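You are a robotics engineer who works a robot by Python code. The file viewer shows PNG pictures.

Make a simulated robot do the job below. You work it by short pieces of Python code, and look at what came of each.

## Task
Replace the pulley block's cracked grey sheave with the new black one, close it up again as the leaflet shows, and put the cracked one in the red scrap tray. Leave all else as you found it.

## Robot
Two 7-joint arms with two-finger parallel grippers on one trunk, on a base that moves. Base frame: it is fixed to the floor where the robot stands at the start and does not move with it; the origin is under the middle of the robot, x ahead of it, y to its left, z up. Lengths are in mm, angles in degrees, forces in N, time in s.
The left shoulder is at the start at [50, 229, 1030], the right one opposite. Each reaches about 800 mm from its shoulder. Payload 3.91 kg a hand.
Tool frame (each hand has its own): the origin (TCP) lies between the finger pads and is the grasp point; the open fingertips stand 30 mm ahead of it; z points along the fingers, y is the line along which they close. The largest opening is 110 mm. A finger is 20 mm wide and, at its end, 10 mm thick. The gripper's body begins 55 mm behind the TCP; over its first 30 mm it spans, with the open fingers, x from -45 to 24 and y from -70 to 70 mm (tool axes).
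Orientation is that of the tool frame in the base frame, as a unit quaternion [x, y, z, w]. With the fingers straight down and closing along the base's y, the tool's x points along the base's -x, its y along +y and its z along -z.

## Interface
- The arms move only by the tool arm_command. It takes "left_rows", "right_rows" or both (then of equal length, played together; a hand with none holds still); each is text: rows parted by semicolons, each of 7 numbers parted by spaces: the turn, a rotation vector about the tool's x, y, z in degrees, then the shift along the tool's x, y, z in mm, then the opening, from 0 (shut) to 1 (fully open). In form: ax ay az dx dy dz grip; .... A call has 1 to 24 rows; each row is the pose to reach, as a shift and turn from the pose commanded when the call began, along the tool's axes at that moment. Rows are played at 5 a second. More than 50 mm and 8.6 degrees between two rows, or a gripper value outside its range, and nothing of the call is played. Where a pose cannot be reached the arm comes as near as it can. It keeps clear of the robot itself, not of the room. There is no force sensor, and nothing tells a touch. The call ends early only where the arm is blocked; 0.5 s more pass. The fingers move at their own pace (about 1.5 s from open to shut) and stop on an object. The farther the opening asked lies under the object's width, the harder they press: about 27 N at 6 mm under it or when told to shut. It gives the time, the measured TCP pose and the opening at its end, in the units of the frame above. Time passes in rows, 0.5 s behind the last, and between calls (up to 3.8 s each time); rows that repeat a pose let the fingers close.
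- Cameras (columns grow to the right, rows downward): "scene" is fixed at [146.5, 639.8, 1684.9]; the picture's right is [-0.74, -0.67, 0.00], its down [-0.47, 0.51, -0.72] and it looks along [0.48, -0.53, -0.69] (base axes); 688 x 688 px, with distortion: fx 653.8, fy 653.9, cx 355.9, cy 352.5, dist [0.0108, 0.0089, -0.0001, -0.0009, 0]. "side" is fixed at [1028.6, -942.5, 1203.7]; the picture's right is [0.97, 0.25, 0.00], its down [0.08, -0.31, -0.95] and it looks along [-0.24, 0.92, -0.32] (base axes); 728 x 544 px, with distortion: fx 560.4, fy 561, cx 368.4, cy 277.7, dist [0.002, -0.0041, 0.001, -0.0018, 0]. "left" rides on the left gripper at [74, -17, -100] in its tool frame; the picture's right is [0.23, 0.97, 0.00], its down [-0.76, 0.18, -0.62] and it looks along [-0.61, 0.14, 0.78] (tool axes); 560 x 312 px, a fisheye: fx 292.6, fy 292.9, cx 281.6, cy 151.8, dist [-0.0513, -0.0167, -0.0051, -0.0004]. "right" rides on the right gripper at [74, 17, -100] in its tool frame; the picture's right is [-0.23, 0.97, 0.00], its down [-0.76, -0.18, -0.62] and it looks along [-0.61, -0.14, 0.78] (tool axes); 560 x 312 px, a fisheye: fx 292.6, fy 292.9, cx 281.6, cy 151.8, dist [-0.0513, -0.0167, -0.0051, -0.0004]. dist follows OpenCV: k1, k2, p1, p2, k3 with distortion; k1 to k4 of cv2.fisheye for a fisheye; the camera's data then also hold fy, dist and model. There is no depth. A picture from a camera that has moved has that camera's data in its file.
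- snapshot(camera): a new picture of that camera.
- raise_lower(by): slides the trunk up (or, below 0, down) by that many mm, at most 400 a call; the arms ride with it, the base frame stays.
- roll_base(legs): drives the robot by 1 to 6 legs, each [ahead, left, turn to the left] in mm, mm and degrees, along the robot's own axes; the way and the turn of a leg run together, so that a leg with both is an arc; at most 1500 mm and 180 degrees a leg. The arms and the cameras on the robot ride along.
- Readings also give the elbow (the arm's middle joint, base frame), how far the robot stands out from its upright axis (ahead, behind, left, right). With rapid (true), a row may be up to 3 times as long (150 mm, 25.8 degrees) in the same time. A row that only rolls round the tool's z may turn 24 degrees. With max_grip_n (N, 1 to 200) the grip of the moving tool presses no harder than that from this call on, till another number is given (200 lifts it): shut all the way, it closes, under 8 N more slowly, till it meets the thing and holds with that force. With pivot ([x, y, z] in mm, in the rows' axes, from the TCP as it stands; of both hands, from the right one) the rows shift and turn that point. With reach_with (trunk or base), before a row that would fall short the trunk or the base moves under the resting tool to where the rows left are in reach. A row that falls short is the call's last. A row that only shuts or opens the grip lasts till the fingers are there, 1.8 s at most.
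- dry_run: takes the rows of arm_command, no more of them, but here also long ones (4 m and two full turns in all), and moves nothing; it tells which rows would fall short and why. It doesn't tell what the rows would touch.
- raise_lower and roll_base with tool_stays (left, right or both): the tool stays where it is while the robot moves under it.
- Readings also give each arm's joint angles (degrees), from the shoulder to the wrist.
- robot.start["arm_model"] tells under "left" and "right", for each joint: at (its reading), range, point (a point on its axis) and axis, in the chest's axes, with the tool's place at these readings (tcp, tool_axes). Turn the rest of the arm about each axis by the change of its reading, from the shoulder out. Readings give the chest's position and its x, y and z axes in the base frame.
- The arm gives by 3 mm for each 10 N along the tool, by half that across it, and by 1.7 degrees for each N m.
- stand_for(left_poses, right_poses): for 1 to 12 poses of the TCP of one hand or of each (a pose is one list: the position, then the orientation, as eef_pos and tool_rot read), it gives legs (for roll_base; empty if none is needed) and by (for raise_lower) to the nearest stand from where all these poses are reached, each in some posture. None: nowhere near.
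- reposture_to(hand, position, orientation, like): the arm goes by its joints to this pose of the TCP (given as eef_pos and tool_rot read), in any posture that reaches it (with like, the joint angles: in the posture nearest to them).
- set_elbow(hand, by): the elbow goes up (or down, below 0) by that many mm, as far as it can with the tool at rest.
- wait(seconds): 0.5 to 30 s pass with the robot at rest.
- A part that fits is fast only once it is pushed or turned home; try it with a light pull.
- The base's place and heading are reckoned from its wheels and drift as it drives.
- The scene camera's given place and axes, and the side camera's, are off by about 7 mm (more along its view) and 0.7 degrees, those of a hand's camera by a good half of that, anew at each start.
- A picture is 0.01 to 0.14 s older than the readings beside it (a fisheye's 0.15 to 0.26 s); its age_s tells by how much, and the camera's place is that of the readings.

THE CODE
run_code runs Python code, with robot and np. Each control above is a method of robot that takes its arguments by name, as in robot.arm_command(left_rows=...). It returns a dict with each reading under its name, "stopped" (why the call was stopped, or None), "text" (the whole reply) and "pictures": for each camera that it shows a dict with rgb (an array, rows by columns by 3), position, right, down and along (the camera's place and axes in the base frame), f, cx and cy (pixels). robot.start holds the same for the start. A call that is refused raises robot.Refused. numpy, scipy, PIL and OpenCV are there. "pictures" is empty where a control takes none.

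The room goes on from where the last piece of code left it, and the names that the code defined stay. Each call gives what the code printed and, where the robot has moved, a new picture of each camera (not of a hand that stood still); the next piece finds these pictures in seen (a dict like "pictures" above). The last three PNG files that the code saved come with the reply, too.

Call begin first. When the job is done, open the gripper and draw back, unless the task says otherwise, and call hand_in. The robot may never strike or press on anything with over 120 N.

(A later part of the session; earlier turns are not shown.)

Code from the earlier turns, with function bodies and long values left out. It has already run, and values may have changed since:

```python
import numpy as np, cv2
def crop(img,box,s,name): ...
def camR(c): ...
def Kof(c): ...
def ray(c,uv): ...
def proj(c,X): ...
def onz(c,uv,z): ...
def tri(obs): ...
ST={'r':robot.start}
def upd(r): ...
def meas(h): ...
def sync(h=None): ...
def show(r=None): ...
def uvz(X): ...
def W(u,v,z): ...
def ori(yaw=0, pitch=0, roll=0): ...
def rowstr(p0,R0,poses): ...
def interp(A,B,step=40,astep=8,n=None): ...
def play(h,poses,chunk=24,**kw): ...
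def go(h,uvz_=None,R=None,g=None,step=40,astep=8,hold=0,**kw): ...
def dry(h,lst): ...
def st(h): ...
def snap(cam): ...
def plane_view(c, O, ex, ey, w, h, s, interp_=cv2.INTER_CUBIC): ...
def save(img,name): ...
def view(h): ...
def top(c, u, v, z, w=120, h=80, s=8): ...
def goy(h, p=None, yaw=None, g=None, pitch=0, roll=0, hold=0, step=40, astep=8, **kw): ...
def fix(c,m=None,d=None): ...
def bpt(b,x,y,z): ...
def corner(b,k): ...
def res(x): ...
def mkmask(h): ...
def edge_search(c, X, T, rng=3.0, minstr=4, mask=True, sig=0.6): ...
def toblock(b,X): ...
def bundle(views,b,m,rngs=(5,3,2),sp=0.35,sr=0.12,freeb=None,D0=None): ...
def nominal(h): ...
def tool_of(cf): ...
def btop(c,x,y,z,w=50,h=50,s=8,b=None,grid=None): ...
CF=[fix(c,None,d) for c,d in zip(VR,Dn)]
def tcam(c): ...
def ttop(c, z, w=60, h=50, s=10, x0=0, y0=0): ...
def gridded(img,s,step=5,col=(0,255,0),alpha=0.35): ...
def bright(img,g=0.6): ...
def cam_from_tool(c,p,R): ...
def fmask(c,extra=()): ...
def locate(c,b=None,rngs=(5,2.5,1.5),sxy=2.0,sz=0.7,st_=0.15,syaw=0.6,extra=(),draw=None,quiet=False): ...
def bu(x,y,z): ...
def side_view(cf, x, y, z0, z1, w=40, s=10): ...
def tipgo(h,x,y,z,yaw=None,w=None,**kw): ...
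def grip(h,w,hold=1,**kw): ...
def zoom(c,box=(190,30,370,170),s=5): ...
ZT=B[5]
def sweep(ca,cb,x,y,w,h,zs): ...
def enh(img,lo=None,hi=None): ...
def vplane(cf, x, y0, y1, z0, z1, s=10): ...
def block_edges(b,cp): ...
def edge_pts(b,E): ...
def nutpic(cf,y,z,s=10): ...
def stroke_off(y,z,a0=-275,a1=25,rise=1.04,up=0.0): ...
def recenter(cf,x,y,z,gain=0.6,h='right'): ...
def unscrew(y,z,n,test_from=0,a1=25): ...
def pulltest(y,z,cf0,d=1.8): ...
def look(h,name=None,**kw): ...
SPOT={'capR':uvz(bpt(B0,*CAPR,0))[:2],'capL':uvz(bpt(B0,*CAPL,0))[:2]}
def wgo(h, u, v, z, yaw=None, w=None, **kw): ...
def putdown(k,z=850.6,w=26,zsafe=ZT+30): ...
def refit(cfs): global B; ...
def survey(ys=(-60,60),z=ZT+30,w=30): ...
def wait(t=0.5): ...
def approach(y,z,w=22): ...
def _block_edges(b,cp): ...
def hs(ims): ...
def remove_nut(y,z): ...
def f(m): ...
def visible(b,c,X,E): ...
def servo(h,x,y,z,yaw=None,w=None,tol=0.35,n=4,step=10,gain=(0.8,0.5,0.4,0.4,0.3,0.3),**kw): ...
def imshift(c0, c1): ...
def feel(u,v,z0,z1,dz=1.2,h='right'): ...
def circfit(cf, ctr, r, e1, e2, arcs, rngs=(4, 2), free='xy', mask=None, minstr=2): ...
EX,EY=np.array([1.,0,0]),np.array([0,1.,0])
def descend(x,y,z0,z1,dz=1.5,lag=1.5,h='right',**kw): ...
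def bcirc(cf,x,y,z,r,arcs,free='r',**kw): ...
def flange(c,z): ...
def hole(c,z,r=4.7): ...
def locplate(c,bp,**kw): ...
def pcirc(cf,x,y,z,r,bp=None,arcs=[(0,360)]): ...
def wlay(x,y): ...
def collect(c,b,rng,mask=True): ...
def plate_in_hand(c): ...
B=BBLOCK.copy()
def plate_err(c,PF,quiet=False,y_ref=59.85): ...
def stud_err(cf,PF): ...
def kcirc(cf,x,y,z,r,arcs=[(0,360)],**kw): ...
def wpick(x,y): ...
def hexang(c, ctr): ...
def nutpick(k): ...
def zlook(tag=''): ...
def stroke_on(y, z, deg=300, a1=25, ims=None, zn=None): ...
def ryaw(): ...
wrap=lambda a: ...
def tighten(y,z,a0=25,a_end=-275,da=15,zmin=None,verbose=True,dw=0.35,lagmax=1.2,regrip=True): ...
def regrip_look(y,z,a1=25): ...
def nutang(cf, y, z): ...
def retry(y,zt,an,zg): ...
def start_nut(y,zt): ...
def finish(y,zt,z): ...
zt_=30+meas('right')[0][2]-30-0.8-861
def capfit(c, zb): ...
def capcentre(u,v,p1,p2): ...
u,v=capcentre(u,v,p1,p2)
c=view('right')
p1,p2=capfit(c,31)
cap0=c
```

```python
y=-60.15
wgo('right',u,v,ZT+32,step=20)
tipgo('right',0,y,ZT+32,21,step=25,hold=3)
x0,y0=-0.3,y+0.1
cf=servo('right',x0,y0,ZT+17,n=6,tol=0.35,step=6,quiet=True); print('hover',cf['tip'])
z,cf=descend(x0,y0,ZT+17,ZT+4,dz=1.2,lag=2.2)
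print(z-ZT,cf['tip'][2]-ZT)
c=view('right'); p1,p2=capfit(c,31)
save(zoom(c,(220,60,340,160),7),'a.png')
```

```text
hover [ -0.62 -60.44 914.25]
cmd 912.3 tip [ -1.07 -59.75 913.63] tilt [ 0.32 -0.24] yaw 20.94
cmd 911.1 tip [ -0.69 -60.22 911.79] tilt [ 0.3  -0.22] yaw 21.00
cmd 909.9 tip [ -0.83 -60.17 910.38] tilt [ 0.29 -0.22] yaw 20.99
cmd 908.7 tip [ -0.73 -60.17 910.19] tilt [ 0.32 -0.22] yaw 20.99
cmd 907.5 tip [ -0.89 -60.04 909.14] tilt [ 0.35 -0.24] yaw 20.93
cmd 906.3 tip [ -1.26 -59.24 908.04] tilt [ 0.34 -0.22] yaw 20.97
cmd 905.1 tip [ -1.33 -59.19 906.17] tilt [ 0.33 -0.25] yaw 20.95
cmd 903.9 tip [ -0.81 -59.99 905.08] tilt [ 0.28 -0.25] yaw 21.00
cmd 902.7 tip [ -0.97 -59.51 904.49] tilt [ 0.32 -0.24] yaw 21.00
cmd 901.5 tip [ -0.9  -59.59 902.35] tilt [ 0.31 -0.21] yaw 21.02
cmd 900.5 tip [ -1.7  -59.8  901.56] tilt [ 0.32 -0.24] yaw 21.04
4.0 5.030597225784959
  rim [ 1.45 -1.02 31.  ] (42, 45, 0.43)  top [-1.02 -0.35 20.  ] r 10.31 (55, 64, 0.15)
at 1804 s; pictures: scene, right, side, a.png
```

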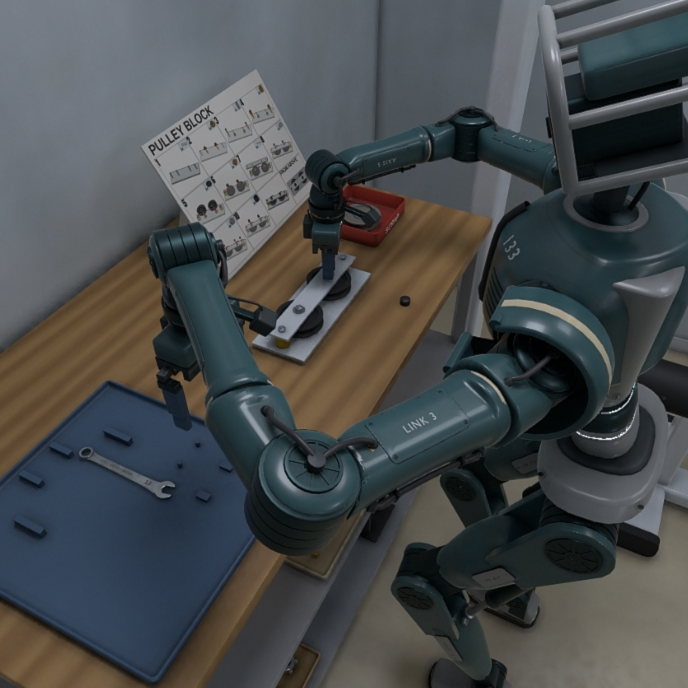

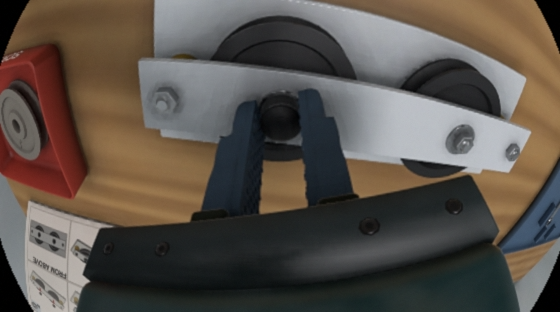

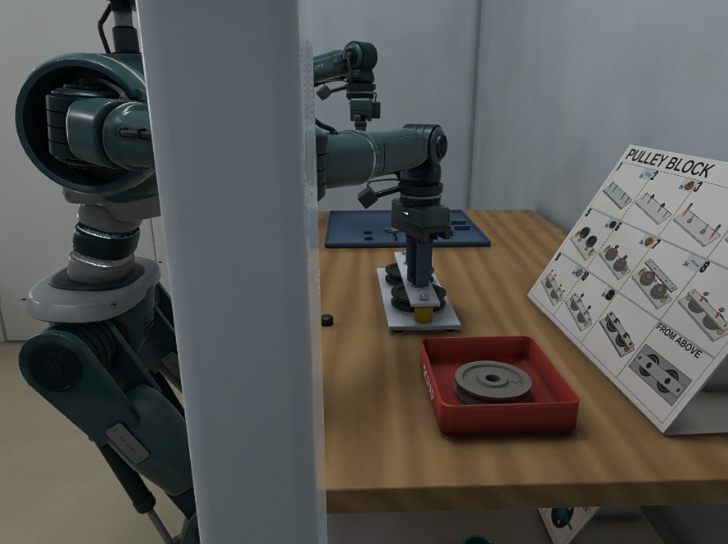

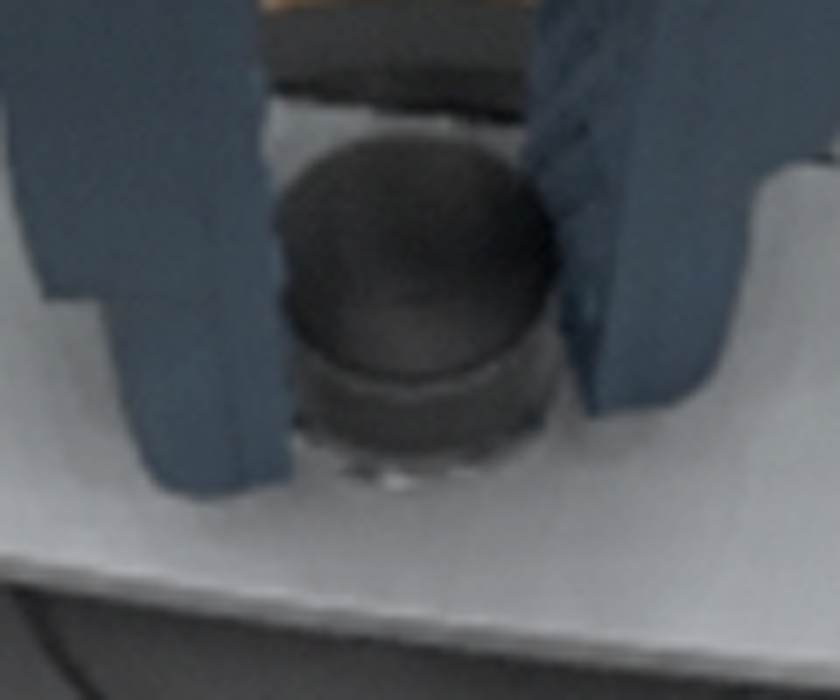

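```python
z,cf=descend(x0+0.5,y0-0.1,ZT+4,ZT-1.0,dz=1.0,lag=4.5)
print(z-ZT,cf['tip'][2]-ZT)
c=view('right'); p1,p2=capfit(c,31); a_=zlook('pressed')
save(hs([gridded(bright(ttop(k,20,36,44,10),.6),10,2,alpha=.2) for k in (cap0,c)]),'a.png')
```

```text
cmd 899.5 tip [ -1.02 -59.49 900.86] tilt [ 0.28 -0.23] yaw 21.04
cmd 898.5 tip [ -0.73 -59.6  899.67] tilt [ 0.32 -0.2 ] yaw 21.05
cmd 897.5 tip [ -0.43 -60.22 899.76] tilt [ 0.37 -0.23] yaw 21.03
cmd 896.5 tip [ -0.75 -60.05 900.36] tilt [ 0.4  -0.31] yaw 20.95
cmd 895.5 tip [ -0.73 -60.08 900.3 ] tilt [ 0.48 -0.3 ] yaw 20.98
lagging
-1.0 3.7763119125000912
  rim [ 1.38 -0.52 31.  ] (36, 45, 0.13)  top [-1.01 -0.34 20.  ] r 10.31 (54, 64, 0.17)
pressed tip [ -0.72 -60.08 900.28] yaw 21.0 cmd z 895.5 read 900.5 w 20.3 sdz 0.27
at 1807 s; pictures: scene, side, a.png
```

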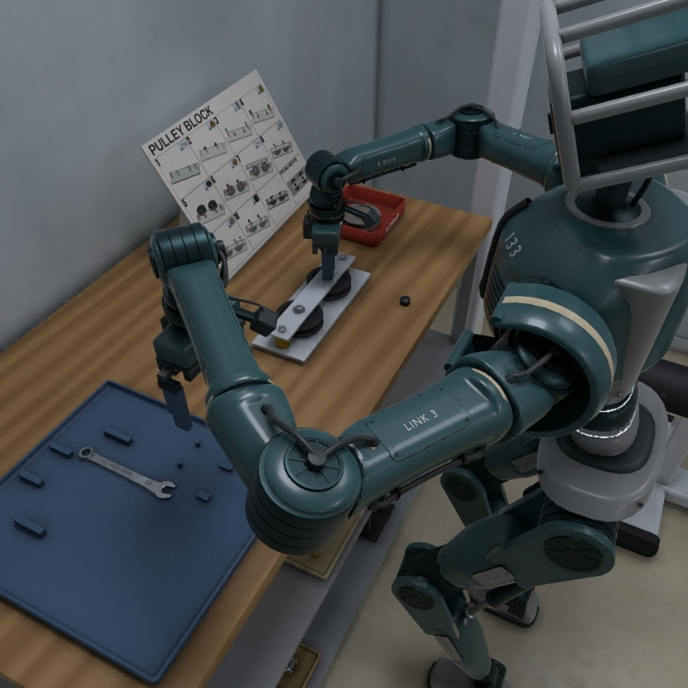

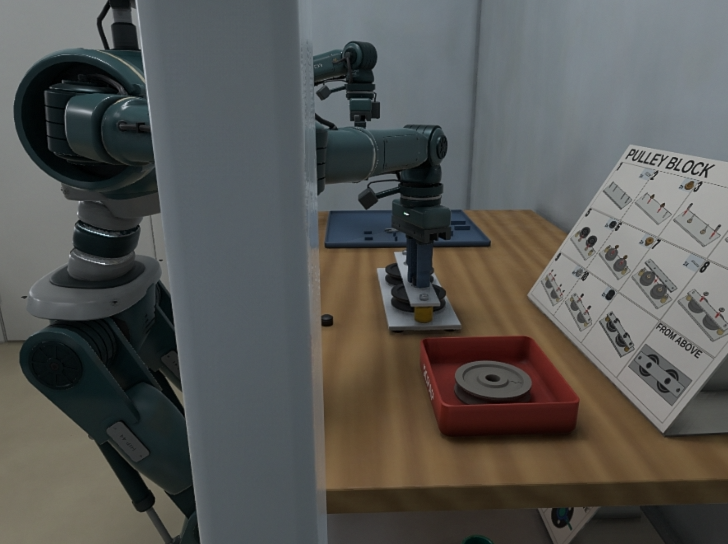

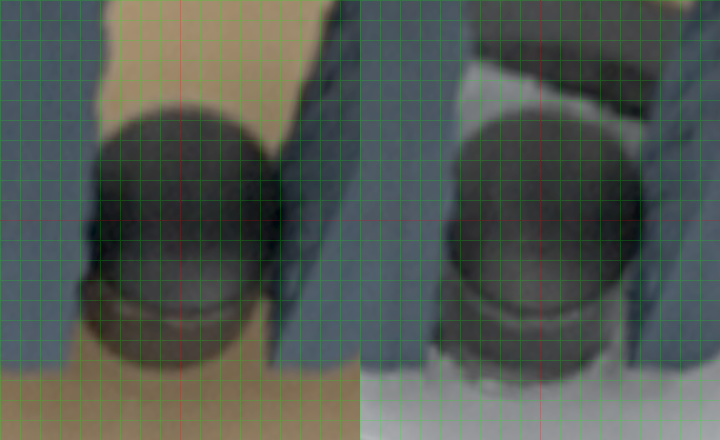

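```python
for zc in (899.5,901,902,903):
    tipgo('right',x0+0.5,y0-0.1,zc,step=1,hold=2); zlook('pull')
for zc in (900,898,896):
    tipgo('right',x0+0.5,y0-0.1,zc,step=1,hold=2); zlook('press')
tipgo('right',x0+0.5,y0-0.1,899.3,step=1,hold=2); zlook('ease')
grip('right',34,hold=2)
tipgo('right',0,y,ZT+6,step=2,hold=0); tipgo('right',0,y,ZT+6,0,hold=3); cfa=look('right')
for i in (3,5,6,13):
    k=CF[i]; print(i,k.get('tip'),k.get('yaw'))
```

```text
pull tip [ -1.   -60.06 901.1 ] yaw 21.0 cmd z 899.5 read 901.3 w 20.3 sdz 0.27
pull tip [ -1.05 -60.11 901.21] yaw 21.0 cmd z 901.0 read 901.4 w 20.3 sdz 0.27
pull tip [ -1.03 -60.12 901.2 ] yaw 21.1 cmd z 902.0 read 901.4 w 20.3 sdz 0.28
pull tip [ -1.09 -60.07 901.25] yaw 21.0 cmd z 903.0 read 901.4 w 20.3 sdz 0.27
press tip [ -1.09 -60.04 901.31] yaw 21.0 cmd z 900.0 read 901.4 w 20.3 sdz 0.28
press tip [ -1.12 -60.02 901.29] yaw 21.0 cmd z 898.0 read 901.3 w 20.3 sdz 0.27
press tip [ -1.18 -59.91 901.39] yaw 20.9 cmd z 896.0 read 901.3 w 20.3 sdz 0.27
ease tip [ -1.03 -60.12 901.16] yaw 21.0 cmd z 899.3 read 901.3 w 20.3 sdz 0.27
  loc tip [ -0.62 -59.44 903.3 ] yaw 0.16 tilt [0.24 0.05] off [-0.65 -0.39  0.06] n 94 / 103 med 0.15 sd [0.25 0.32 0.33]
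3 None None
5 None None
6 None None
13 None None
at 1818 s; pictures: scene, right, side
```

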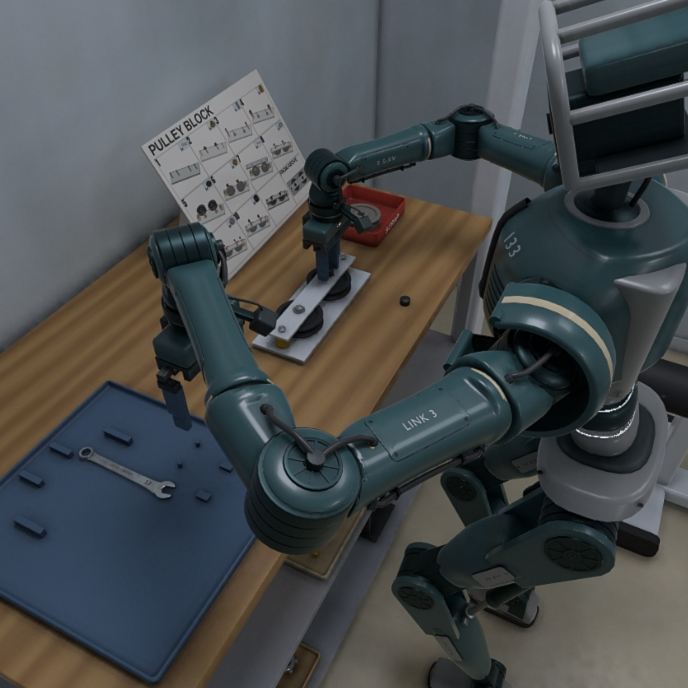

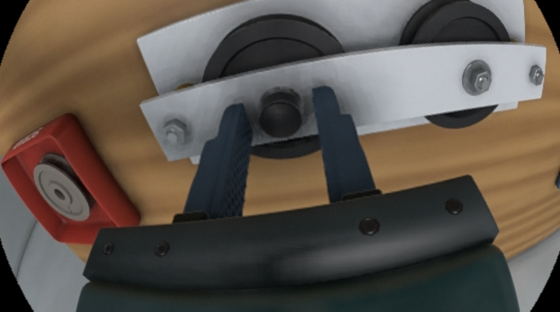

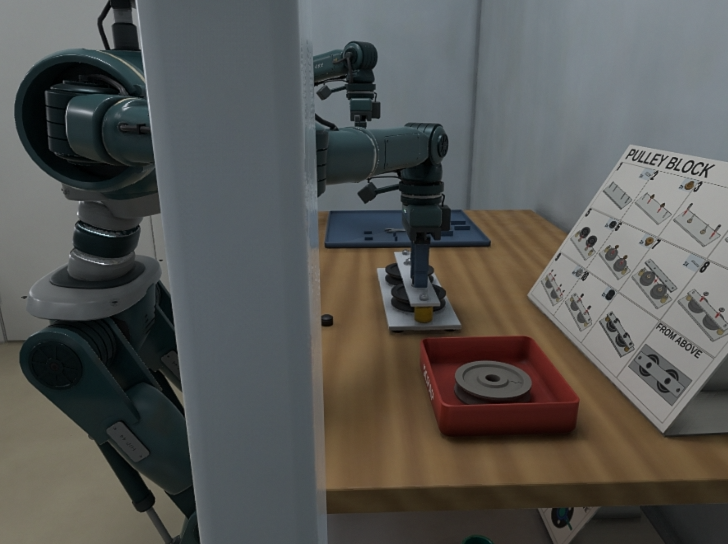

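```python
ims=[gridded(bright(btop(k,0,-60.15,ZT+15.5,44,50,6),.7),6,5,alpha=.2) for k in (CF[3],CF[5],CF[6],CF[13],cfa)]
save(hs(ims),'a.png')
for k in (CF[3],CF[5],CF[6],CF[13],cfa): print(toblock(B,np.array(k['position']))[0])
tipgo('right',0,y,ZT+35,0,step=8)
u,v=SPOT['capL']
wgo('right',u,v,ZT+35,0,w=36,step=25); wgo('right',u,v,875,step=15,hold=4); c=view('right'); st('right')
zt_=30+meas('right')[0][2]-30-0.8-861
p1,p2=capfit(c,zt_+11)
```

```text
[   8.46   15.1  1064.03]
[  75.88  -81.92 1064.44]
[  34.1  -131.66 1065.02]
[-118.2   -66.5  1026.73]
[ -76.49  -41.66 1033.07]
right t 1822.3 uvz [ 673.5  -386.71  904.3 ] err [-1.41 -0.73 -0.7 ] rerr [ 0.21 -0.15  0.05] w 35.8 q [78.6, 52.9, -90.8, 127.1, -101.7, 86.1, -105.4]
  rim [-0.79  1.36 53.5 ] (45, 45, 0.08)  top [-0.76  1.45 42.5 ] r 10.45 (64, 64, 0.16)
at 1822 s; pictures: scene, right, side, a.png
```

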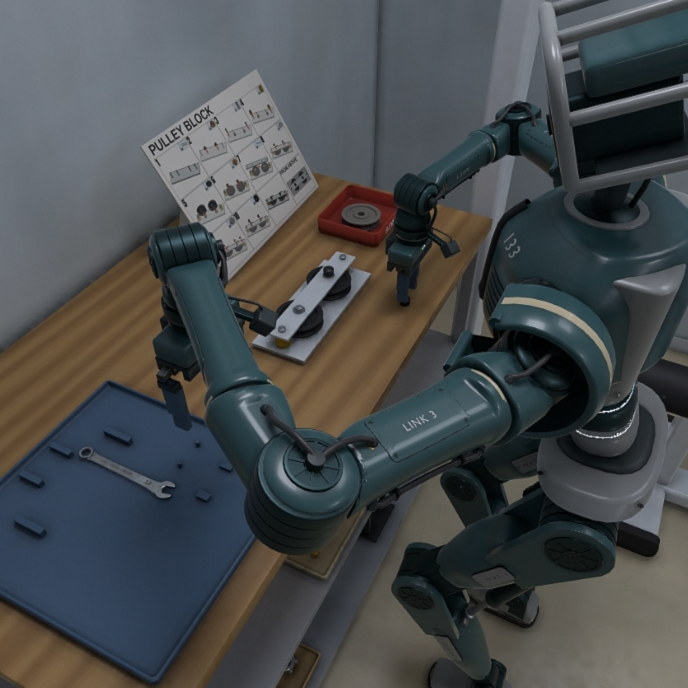

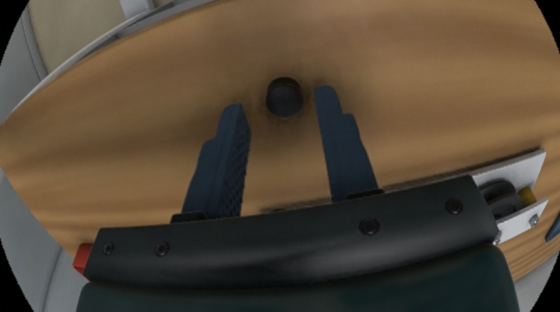

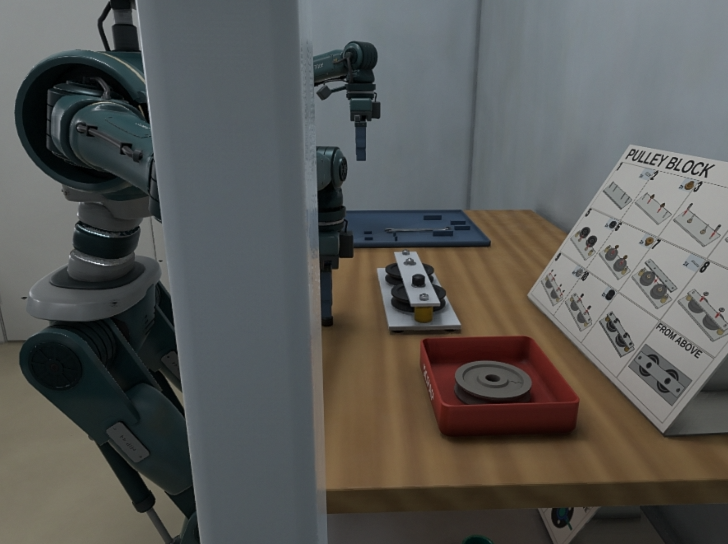

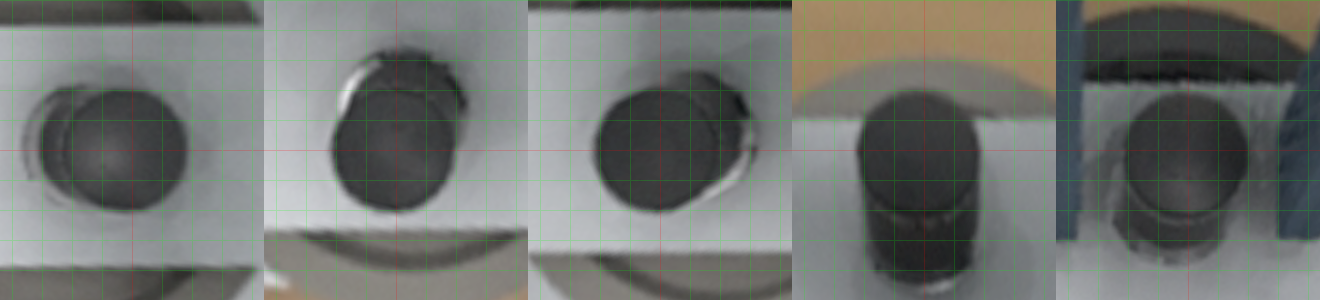

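```python
u-=p1[0]*0.5; v+=p1[1]*0.5
wgo('right',u,v,860,step=5,hold=1); wgo('right',u,v,851.5,step=3,hold=2); wgo('right',u,v,848.8,step=1,hold=3); c=view('right')
p1,p2=capfit(c,31)
u,v=capcentre(u,v,p1,p2)
wgo('right',u,v,849.6,step=1,hold=1); grip('right',0,hold=2); print('w',ST['r']['right_grip_width'])
wgo('right',u,v,858,step=2); wgo('right',u,v,885,step=10,hold=3); c=view('right'); st('right')
p1,p2=capfit(c,31); cap1=c
save(hs([gridded(bright(ttop(c,20,44,44,10),.6),10,2,alpha=.2),gridded(bright(ttop(c,31,44,44,10),.6),10,2,alpha=.2)]),'a.png')
```

```text
rim [ 0.12 -0.54 31.  ] (45, 45, 0.12)  top [ 0.1  -0.45 20.  ] r 10.55 (64, 64, 0.11)
w 20.3
right t 1830.1 uvz [ 674.82 -385.43  916.  ] err [-0.49 -0.13  1.  ] rerr [ 0.08 -0.24  0.05] w 20.3 q [79.3, 52.4, -89.4, 127.2, -100.2, 87.6, -105.1]
  rim [-1.12 -0.18 31.  ] (45, 45, 0.11)  top [-1.93 -0.42 20.  ] r 10.19 (63, 64, 0.18)
at 1830 s; pictures: scene, right, side, a.png
```

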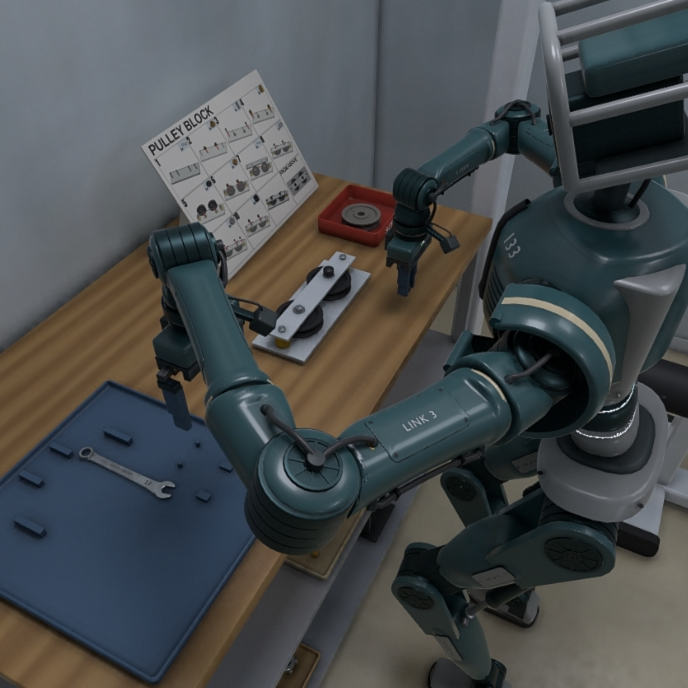

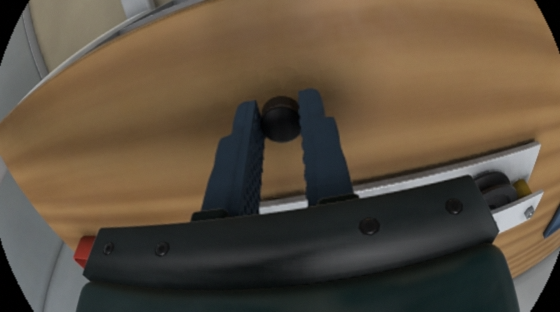

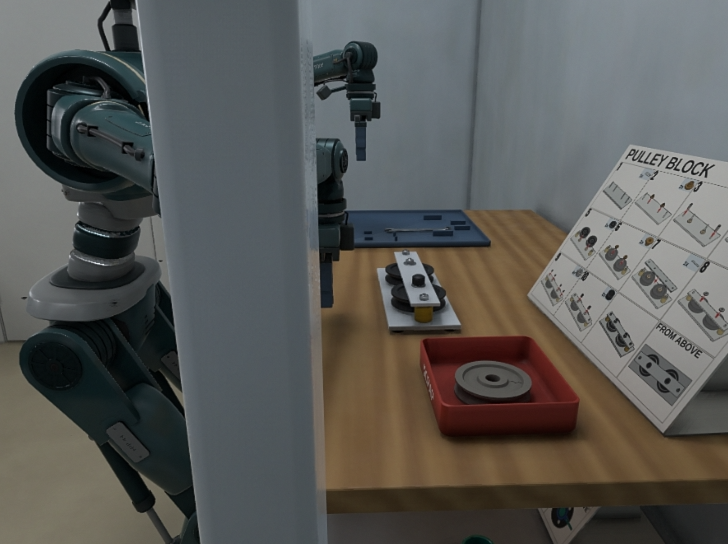

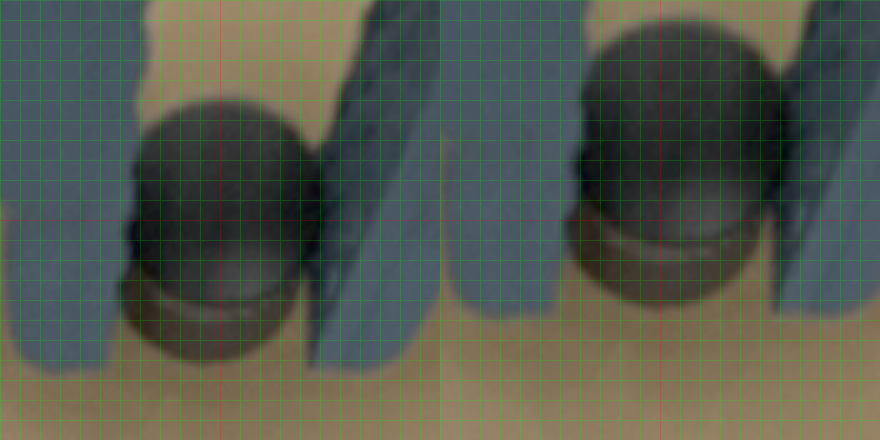

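```python
y=60.15
wgo('right',u,v,ZT+36,step=20)
tipgo('right',0,y,ZT+36,-17,step=25,hold=3)
x0,y0=-1.3,y+0.2
cf=servo('right',x0,y0,ZT+17,n=6,tol=0.35,step=6,quiet=True); print('hover',cf['tip'])
z,cf=descend(x0,y0,ZT+17,ZT+4,dz=1.2,lag=2.4)
print(z-ZT,cf['tip'][2]-ZT)
if z<ZT+4.1:
    z,cf=descend(x0,y0,ZT+4,ZT-1.0,dz=1.0,lag=4.5)
c=view('right'); a_=zlook('pressed')
save(hs([gridded(bright(ttop(k,20,36,44,10),.6),10,2,alpha=.2) for k in (cap1,c)]),'a.png')
```

```text
hover [ -1.42  60.47 914.17]
cmd 912.3 tip [ -1.33  60.53 913.86] tilt [0.23 0.01] yaw -16.97
cmd 911.1 tip [ -1.2   60.57 912.77] tilt [ 0.23 -0.01] yaw -17.00
cmd 909.9 tip [ -1.02  60.58 910.59] tilt [ 0.22 -0.01] yaw -16.99
cmd 908.7 tip [ -1.23  60.67 909.27] tilt [0.23 0.  ] yaw -16.95
cmd 907.5 tip [ -1.29  60.68 907.98] tilt [0.24 0.04] yaw -16.95
cmd 906.3 tip [ -1.33  60.59 907.03] tilt [0.27 0.1 ] yaw -16.93
cmd 905.1 tip [ -1.15  60.79 905.65] tilt [0.23 0.04] yaw -16.97
cmd 903.9 tip [ -1.49  60.68 904.92] tilt [0.29 0.11] yaw -16.88
cmd 902.7 tip [ -1.42  60.68 903.94] tilt [0.27 0.1 ] yaw -16.96
cmd 901.5 tip [ -1.4   60.69 902.8 ] tilt [0.26 0.11] yaw -16.94
cmd 900.5 tip [ -1.52  60.57 901.91] tilt [0.27 0.16] yaw -16.92
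4.0 5.382070730298437
cmd 899.5 tip [ -1.79  60.5  900.74] tilt [0.33 0.12] yaw -16.94
cmd 898.5 tip [ -2.08  60.32 901.49] tilt [0.26 0.1 ] yaw -16.92
cmd 897.5 tip [ -2.09  60.31 901.51] tilt [0.24 0.09] yaw -16.92
cmd 896.5 tip [ -2.01  60.39 901.35] tilt [0.34 0.03] yaw -16.94
lagging
pressed tip [ -2.02  60.38 901.37] yaw -16.9 cmd z 896.5 read 901.4 w 20.3 sdz 0.30
at 1849 s; pictures: scene, right, side, a.png
```

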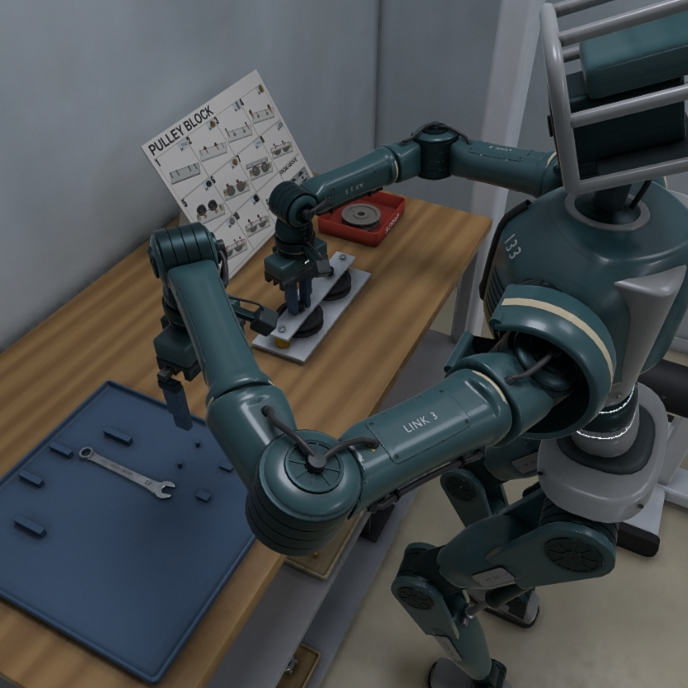

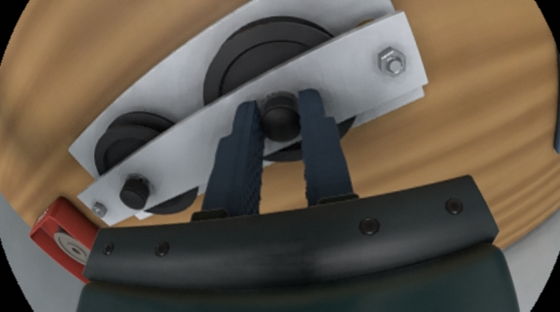

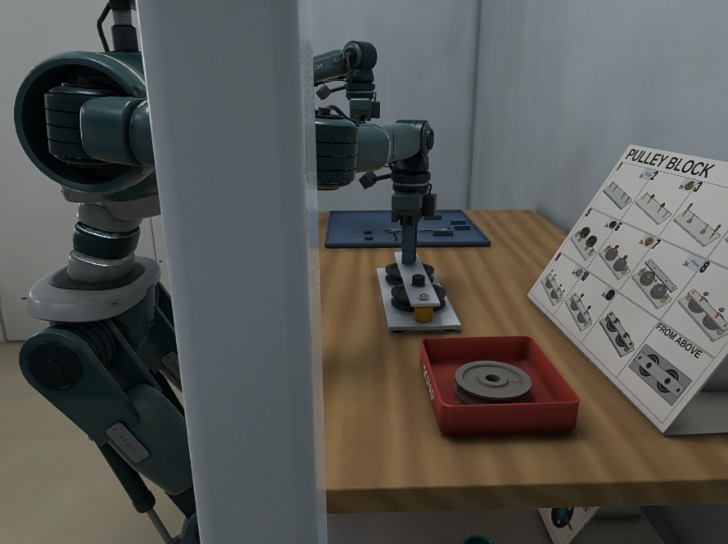

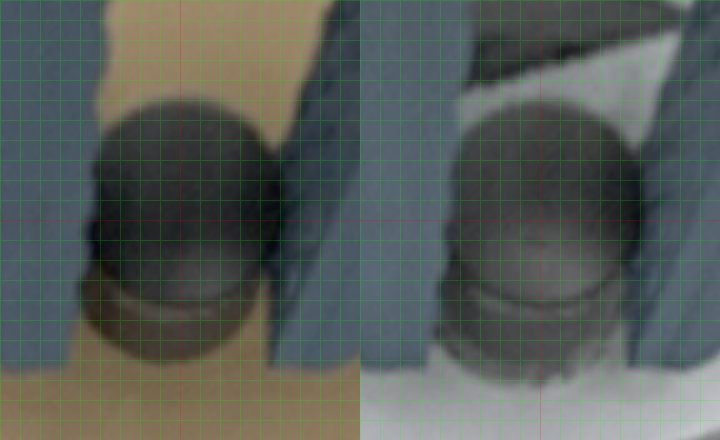

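```python
for zc in (899.5,901,902.3,903.2):
    tipgo('right',x0-0.5,y0,zc,step=1,hold=2); zlook('pull')
for zc in (900,897.5):
    tipgo('right',x0-0.5,y0,zc,step=1,hold=2); zlook('press')
tipgo('right',x0-0.5,y0,900.3,step=1,hold=2); zlook('ease')
grip('right',36,hold=2)
tipgo('right',0,y,ZT+8,step=2,hold=0); tipgo('right',0,y,ZT+40,step=8,hold=0)
tipgo('right',-30,0,ZT+45,0,w=80,step=15,hold=4); cfb=look('right')
save(bright(btop(cfb,0,0,ZT+15.5,320,130,4),.7),'a.png')
save(zoom(cfb['raw']),'b.png')
```

```text
pull tip [ -2.17  60.27 901.64] yaw -17.0 cmd z 899.5 read 901.4 w 20.3 sdz 0.29
pull tip [ -2.16  60.25 901.67] yaw -16.9 cmd z 901.0 read 901.4 w 20.3 sdz 0.30
pull tip [ -2.16  60.26 901.65] yaw -16.9 cmd z 902.3 read 901.5 w 20.3 sdz 0.29
pull tip [ -2.16  60.26 901.65] yaw -16.9 cmd z 903.2 read 901.4 w 20.3 sdz 0.30
press tip [ -2.17  60.24 901.71] yaw -16.9 cmd z 900.0 read 901.4 w 20.3 sdz 0.30
press tip [ -2.03  60.43 901.34] yaw -17.0 cmd z 897.5 read 901.4 w 20.3 sdz 0.30
ease tip [ -2.15  60.29 901.61] yaw -16.9 cmd z 900.3 read 901.4 w 20.3 sdz 0.29
  loc tip [-30.71   0.27 940.99] yaw -0.08 tilt [0.46 0.05] off [-1.64 -1.25 -1.03] n 115 / 120 med 0.17 sd [0.23 0.48 0.14]
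at 1861 s; pictures: scene, right, side, a.png, b.png
```

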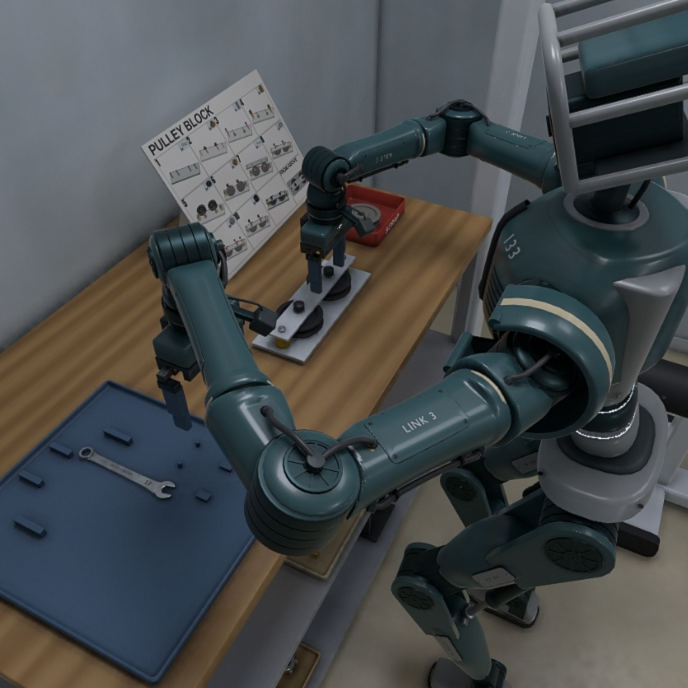

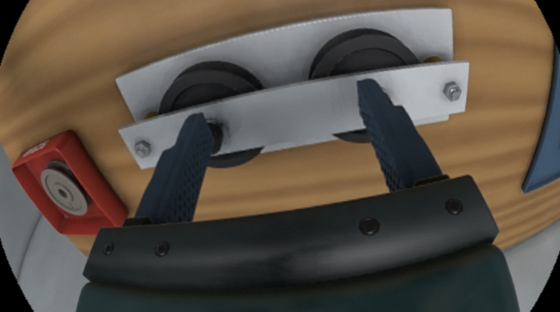

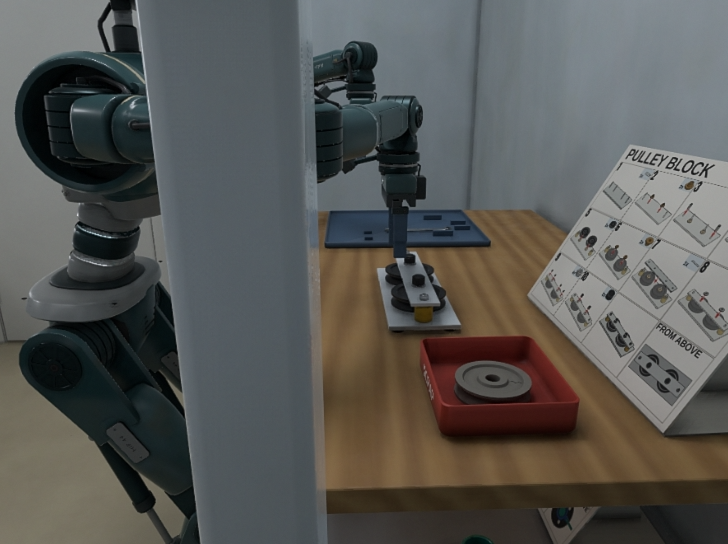

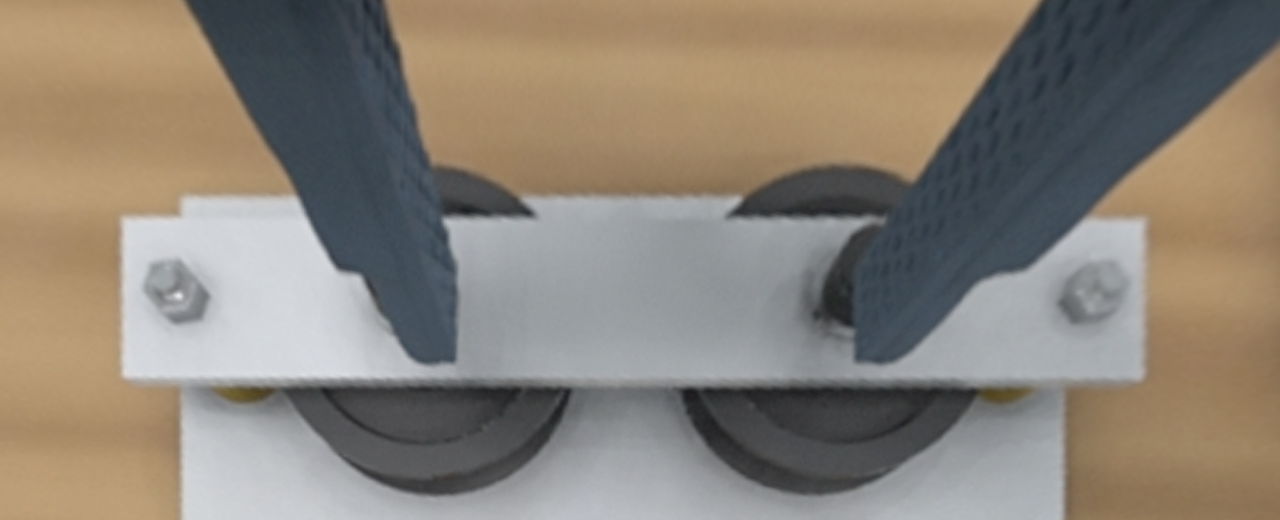

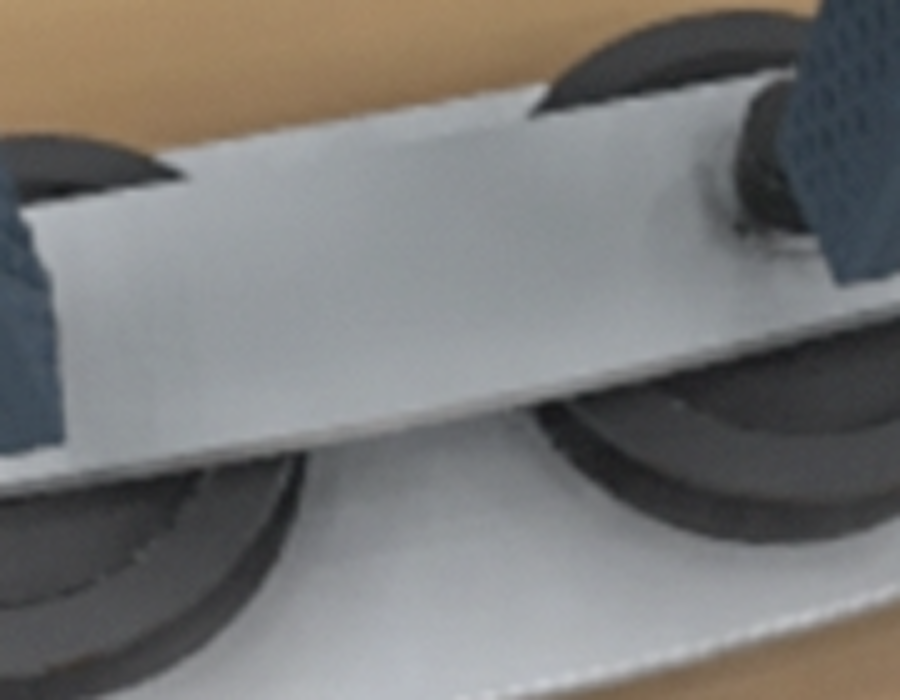

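```python
tipgo('right',-60,0,ZT+75,0,w=20,step=15,hold=4); cfc=look('right')
im1=bright(btop(cfc,0,0,ZT+5,320,140,4),.7)
wgo('right',700,-330,1050,0,w=110,step=20,hold=4)
grip('left',110,hold=2)
st('right'); st('left')
s1=snap('scene'); s2=snap('side')
P0=robot.start['pictures']
from PIL import Image
def A(x): return np.asarray(x['rgb'] if isinstance(x,dict) else x)
def up(a,box,s): return np.asarray(Image.fromarray(a.astype(np.uint8)).crop(box).resize(((box[2]-box[0])*s,(box[3]-box[1])*s),Image.LANCZOS))
Image.fromarray(np.hstack([A(P0['scene']),A(s1)]).astype(np.uint8)).save('b.png')
Image.fromarray(np.hstack([up(A(P0['side']),(310,190,600,450),3),up(A(s2),(310,190,600,450),3)])).save('c.png')
save(im1,'a.png')
```

```text
loc tip [-59.68   0.03 970.44] yaw -0.11 tilt [ 0.32 -0.03] off [-0.54 -1.43 -1.57] n 95 / 104 med 0.19 sd [0.36 0.58 0.19]
right t 1865.0 uvz [ 700.24 -330.59 1079.  ] err [ 0.24 -0.59 -1.  ] rerr [-0.11  0.02 -0.06] w 110.2 q [100.1, 38.9, -80.5, 116.0, -75.7, 100.8, -101.0]
left t 1865.0 uvz [ 741.34  130.31 1079.  ] err [ 1.34  0.31 -1.  ] rerr [ 0.15  0.21 -0.06] w 109.9 q [114.8, 67.8, -100.2, 107.0, -77.3, 99.7, -140.6]
at 1865 s; pictures: scene, right, side, b.png, c.png, a.png
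```

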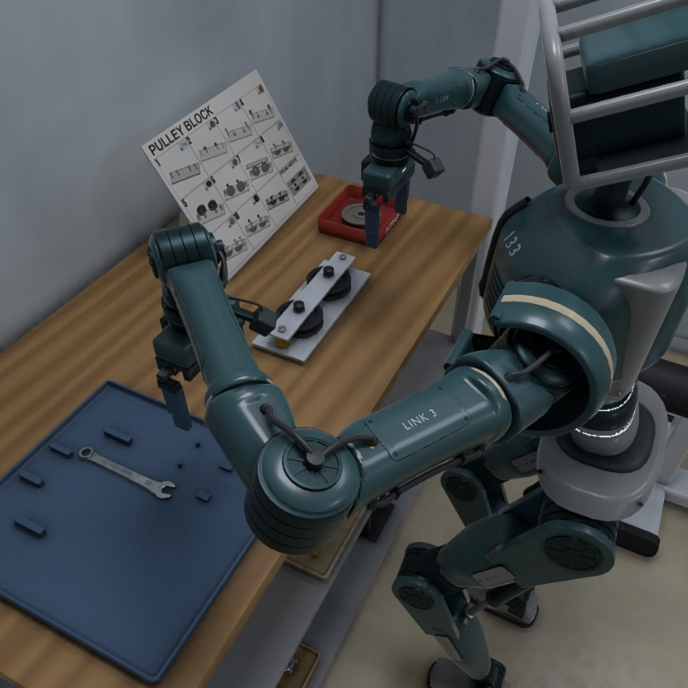

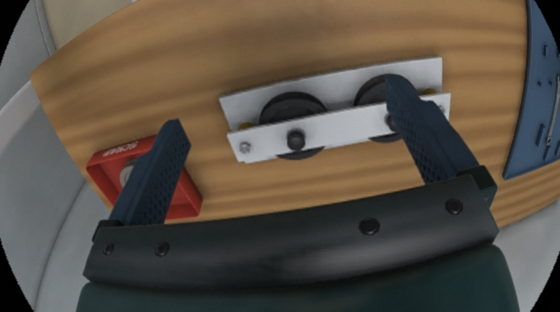

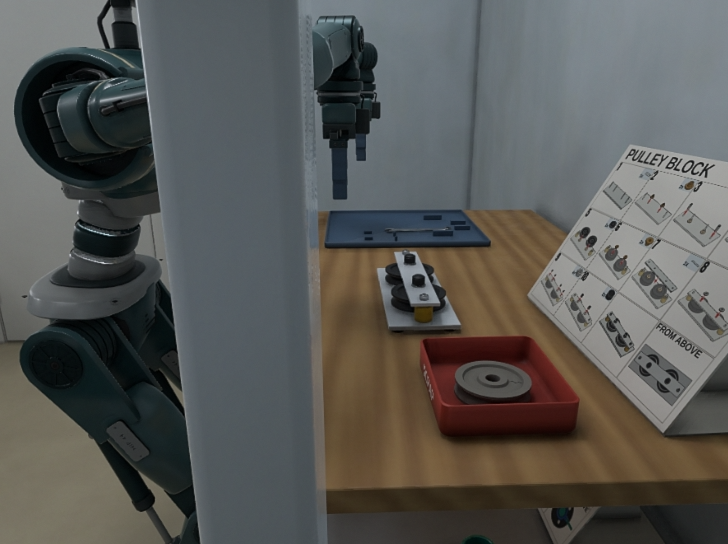

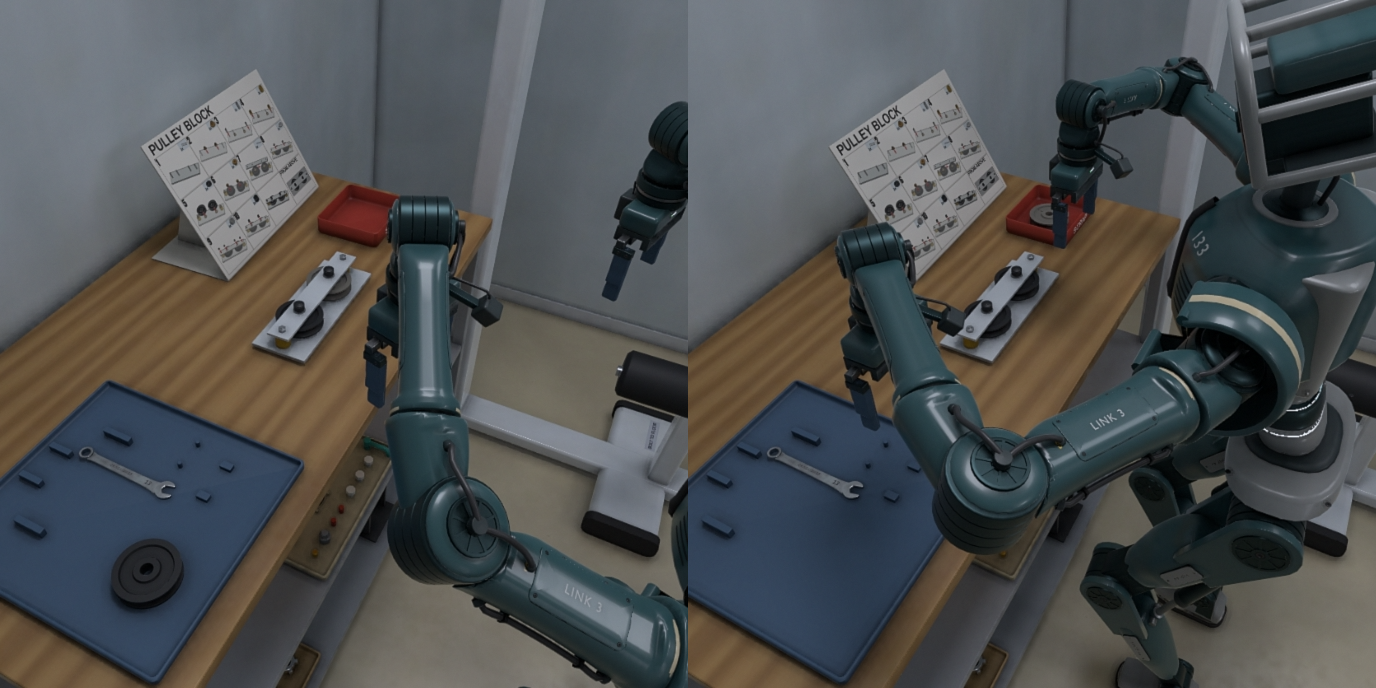

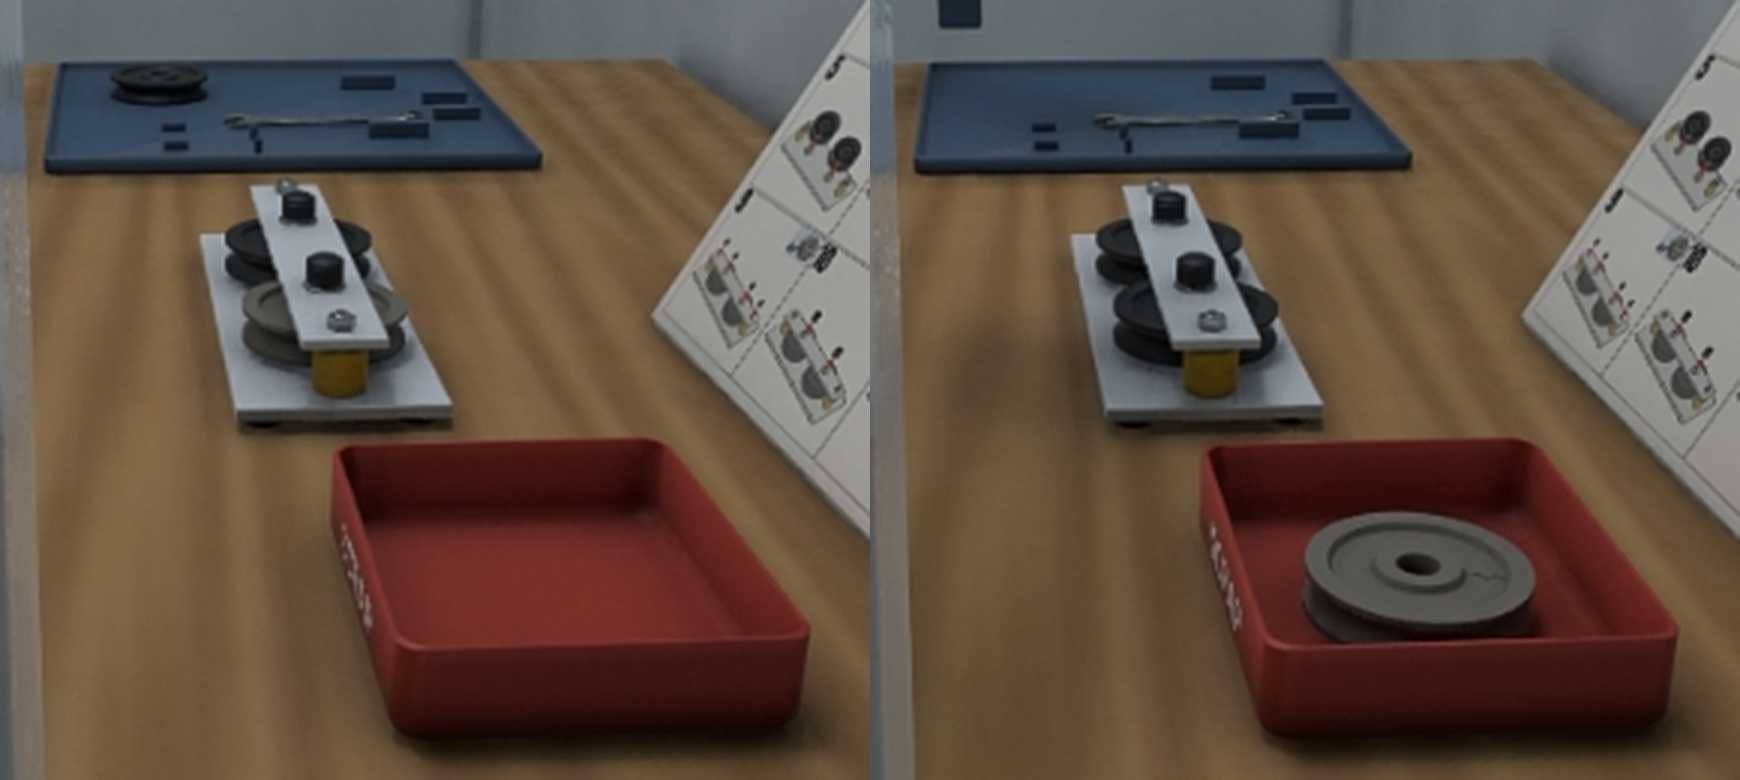

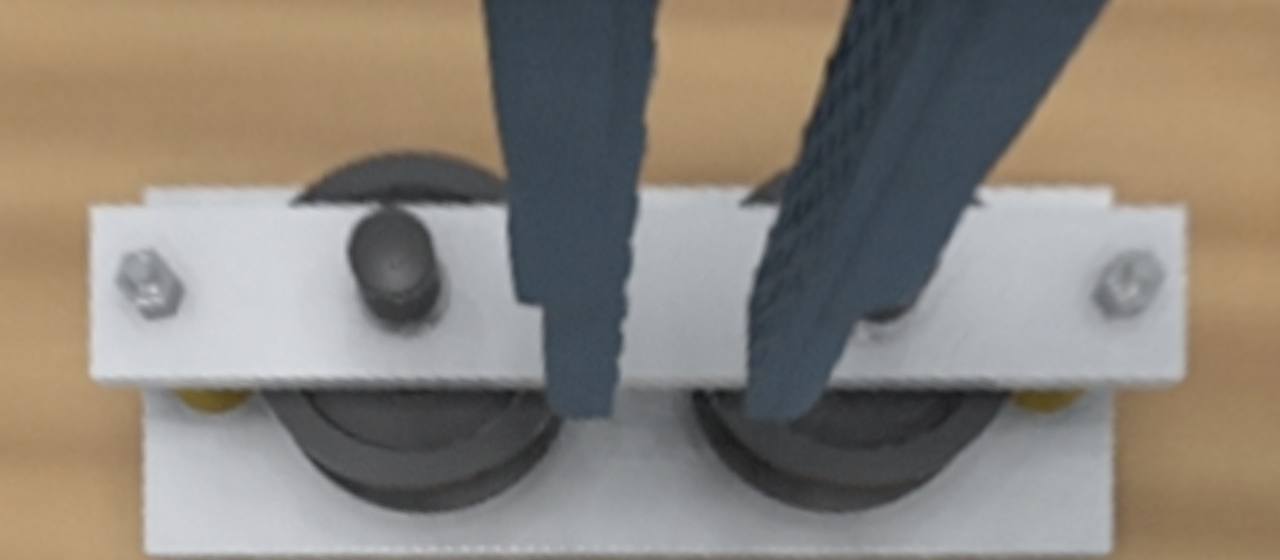

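Request:
hand_in()

```text
Handed in.
```

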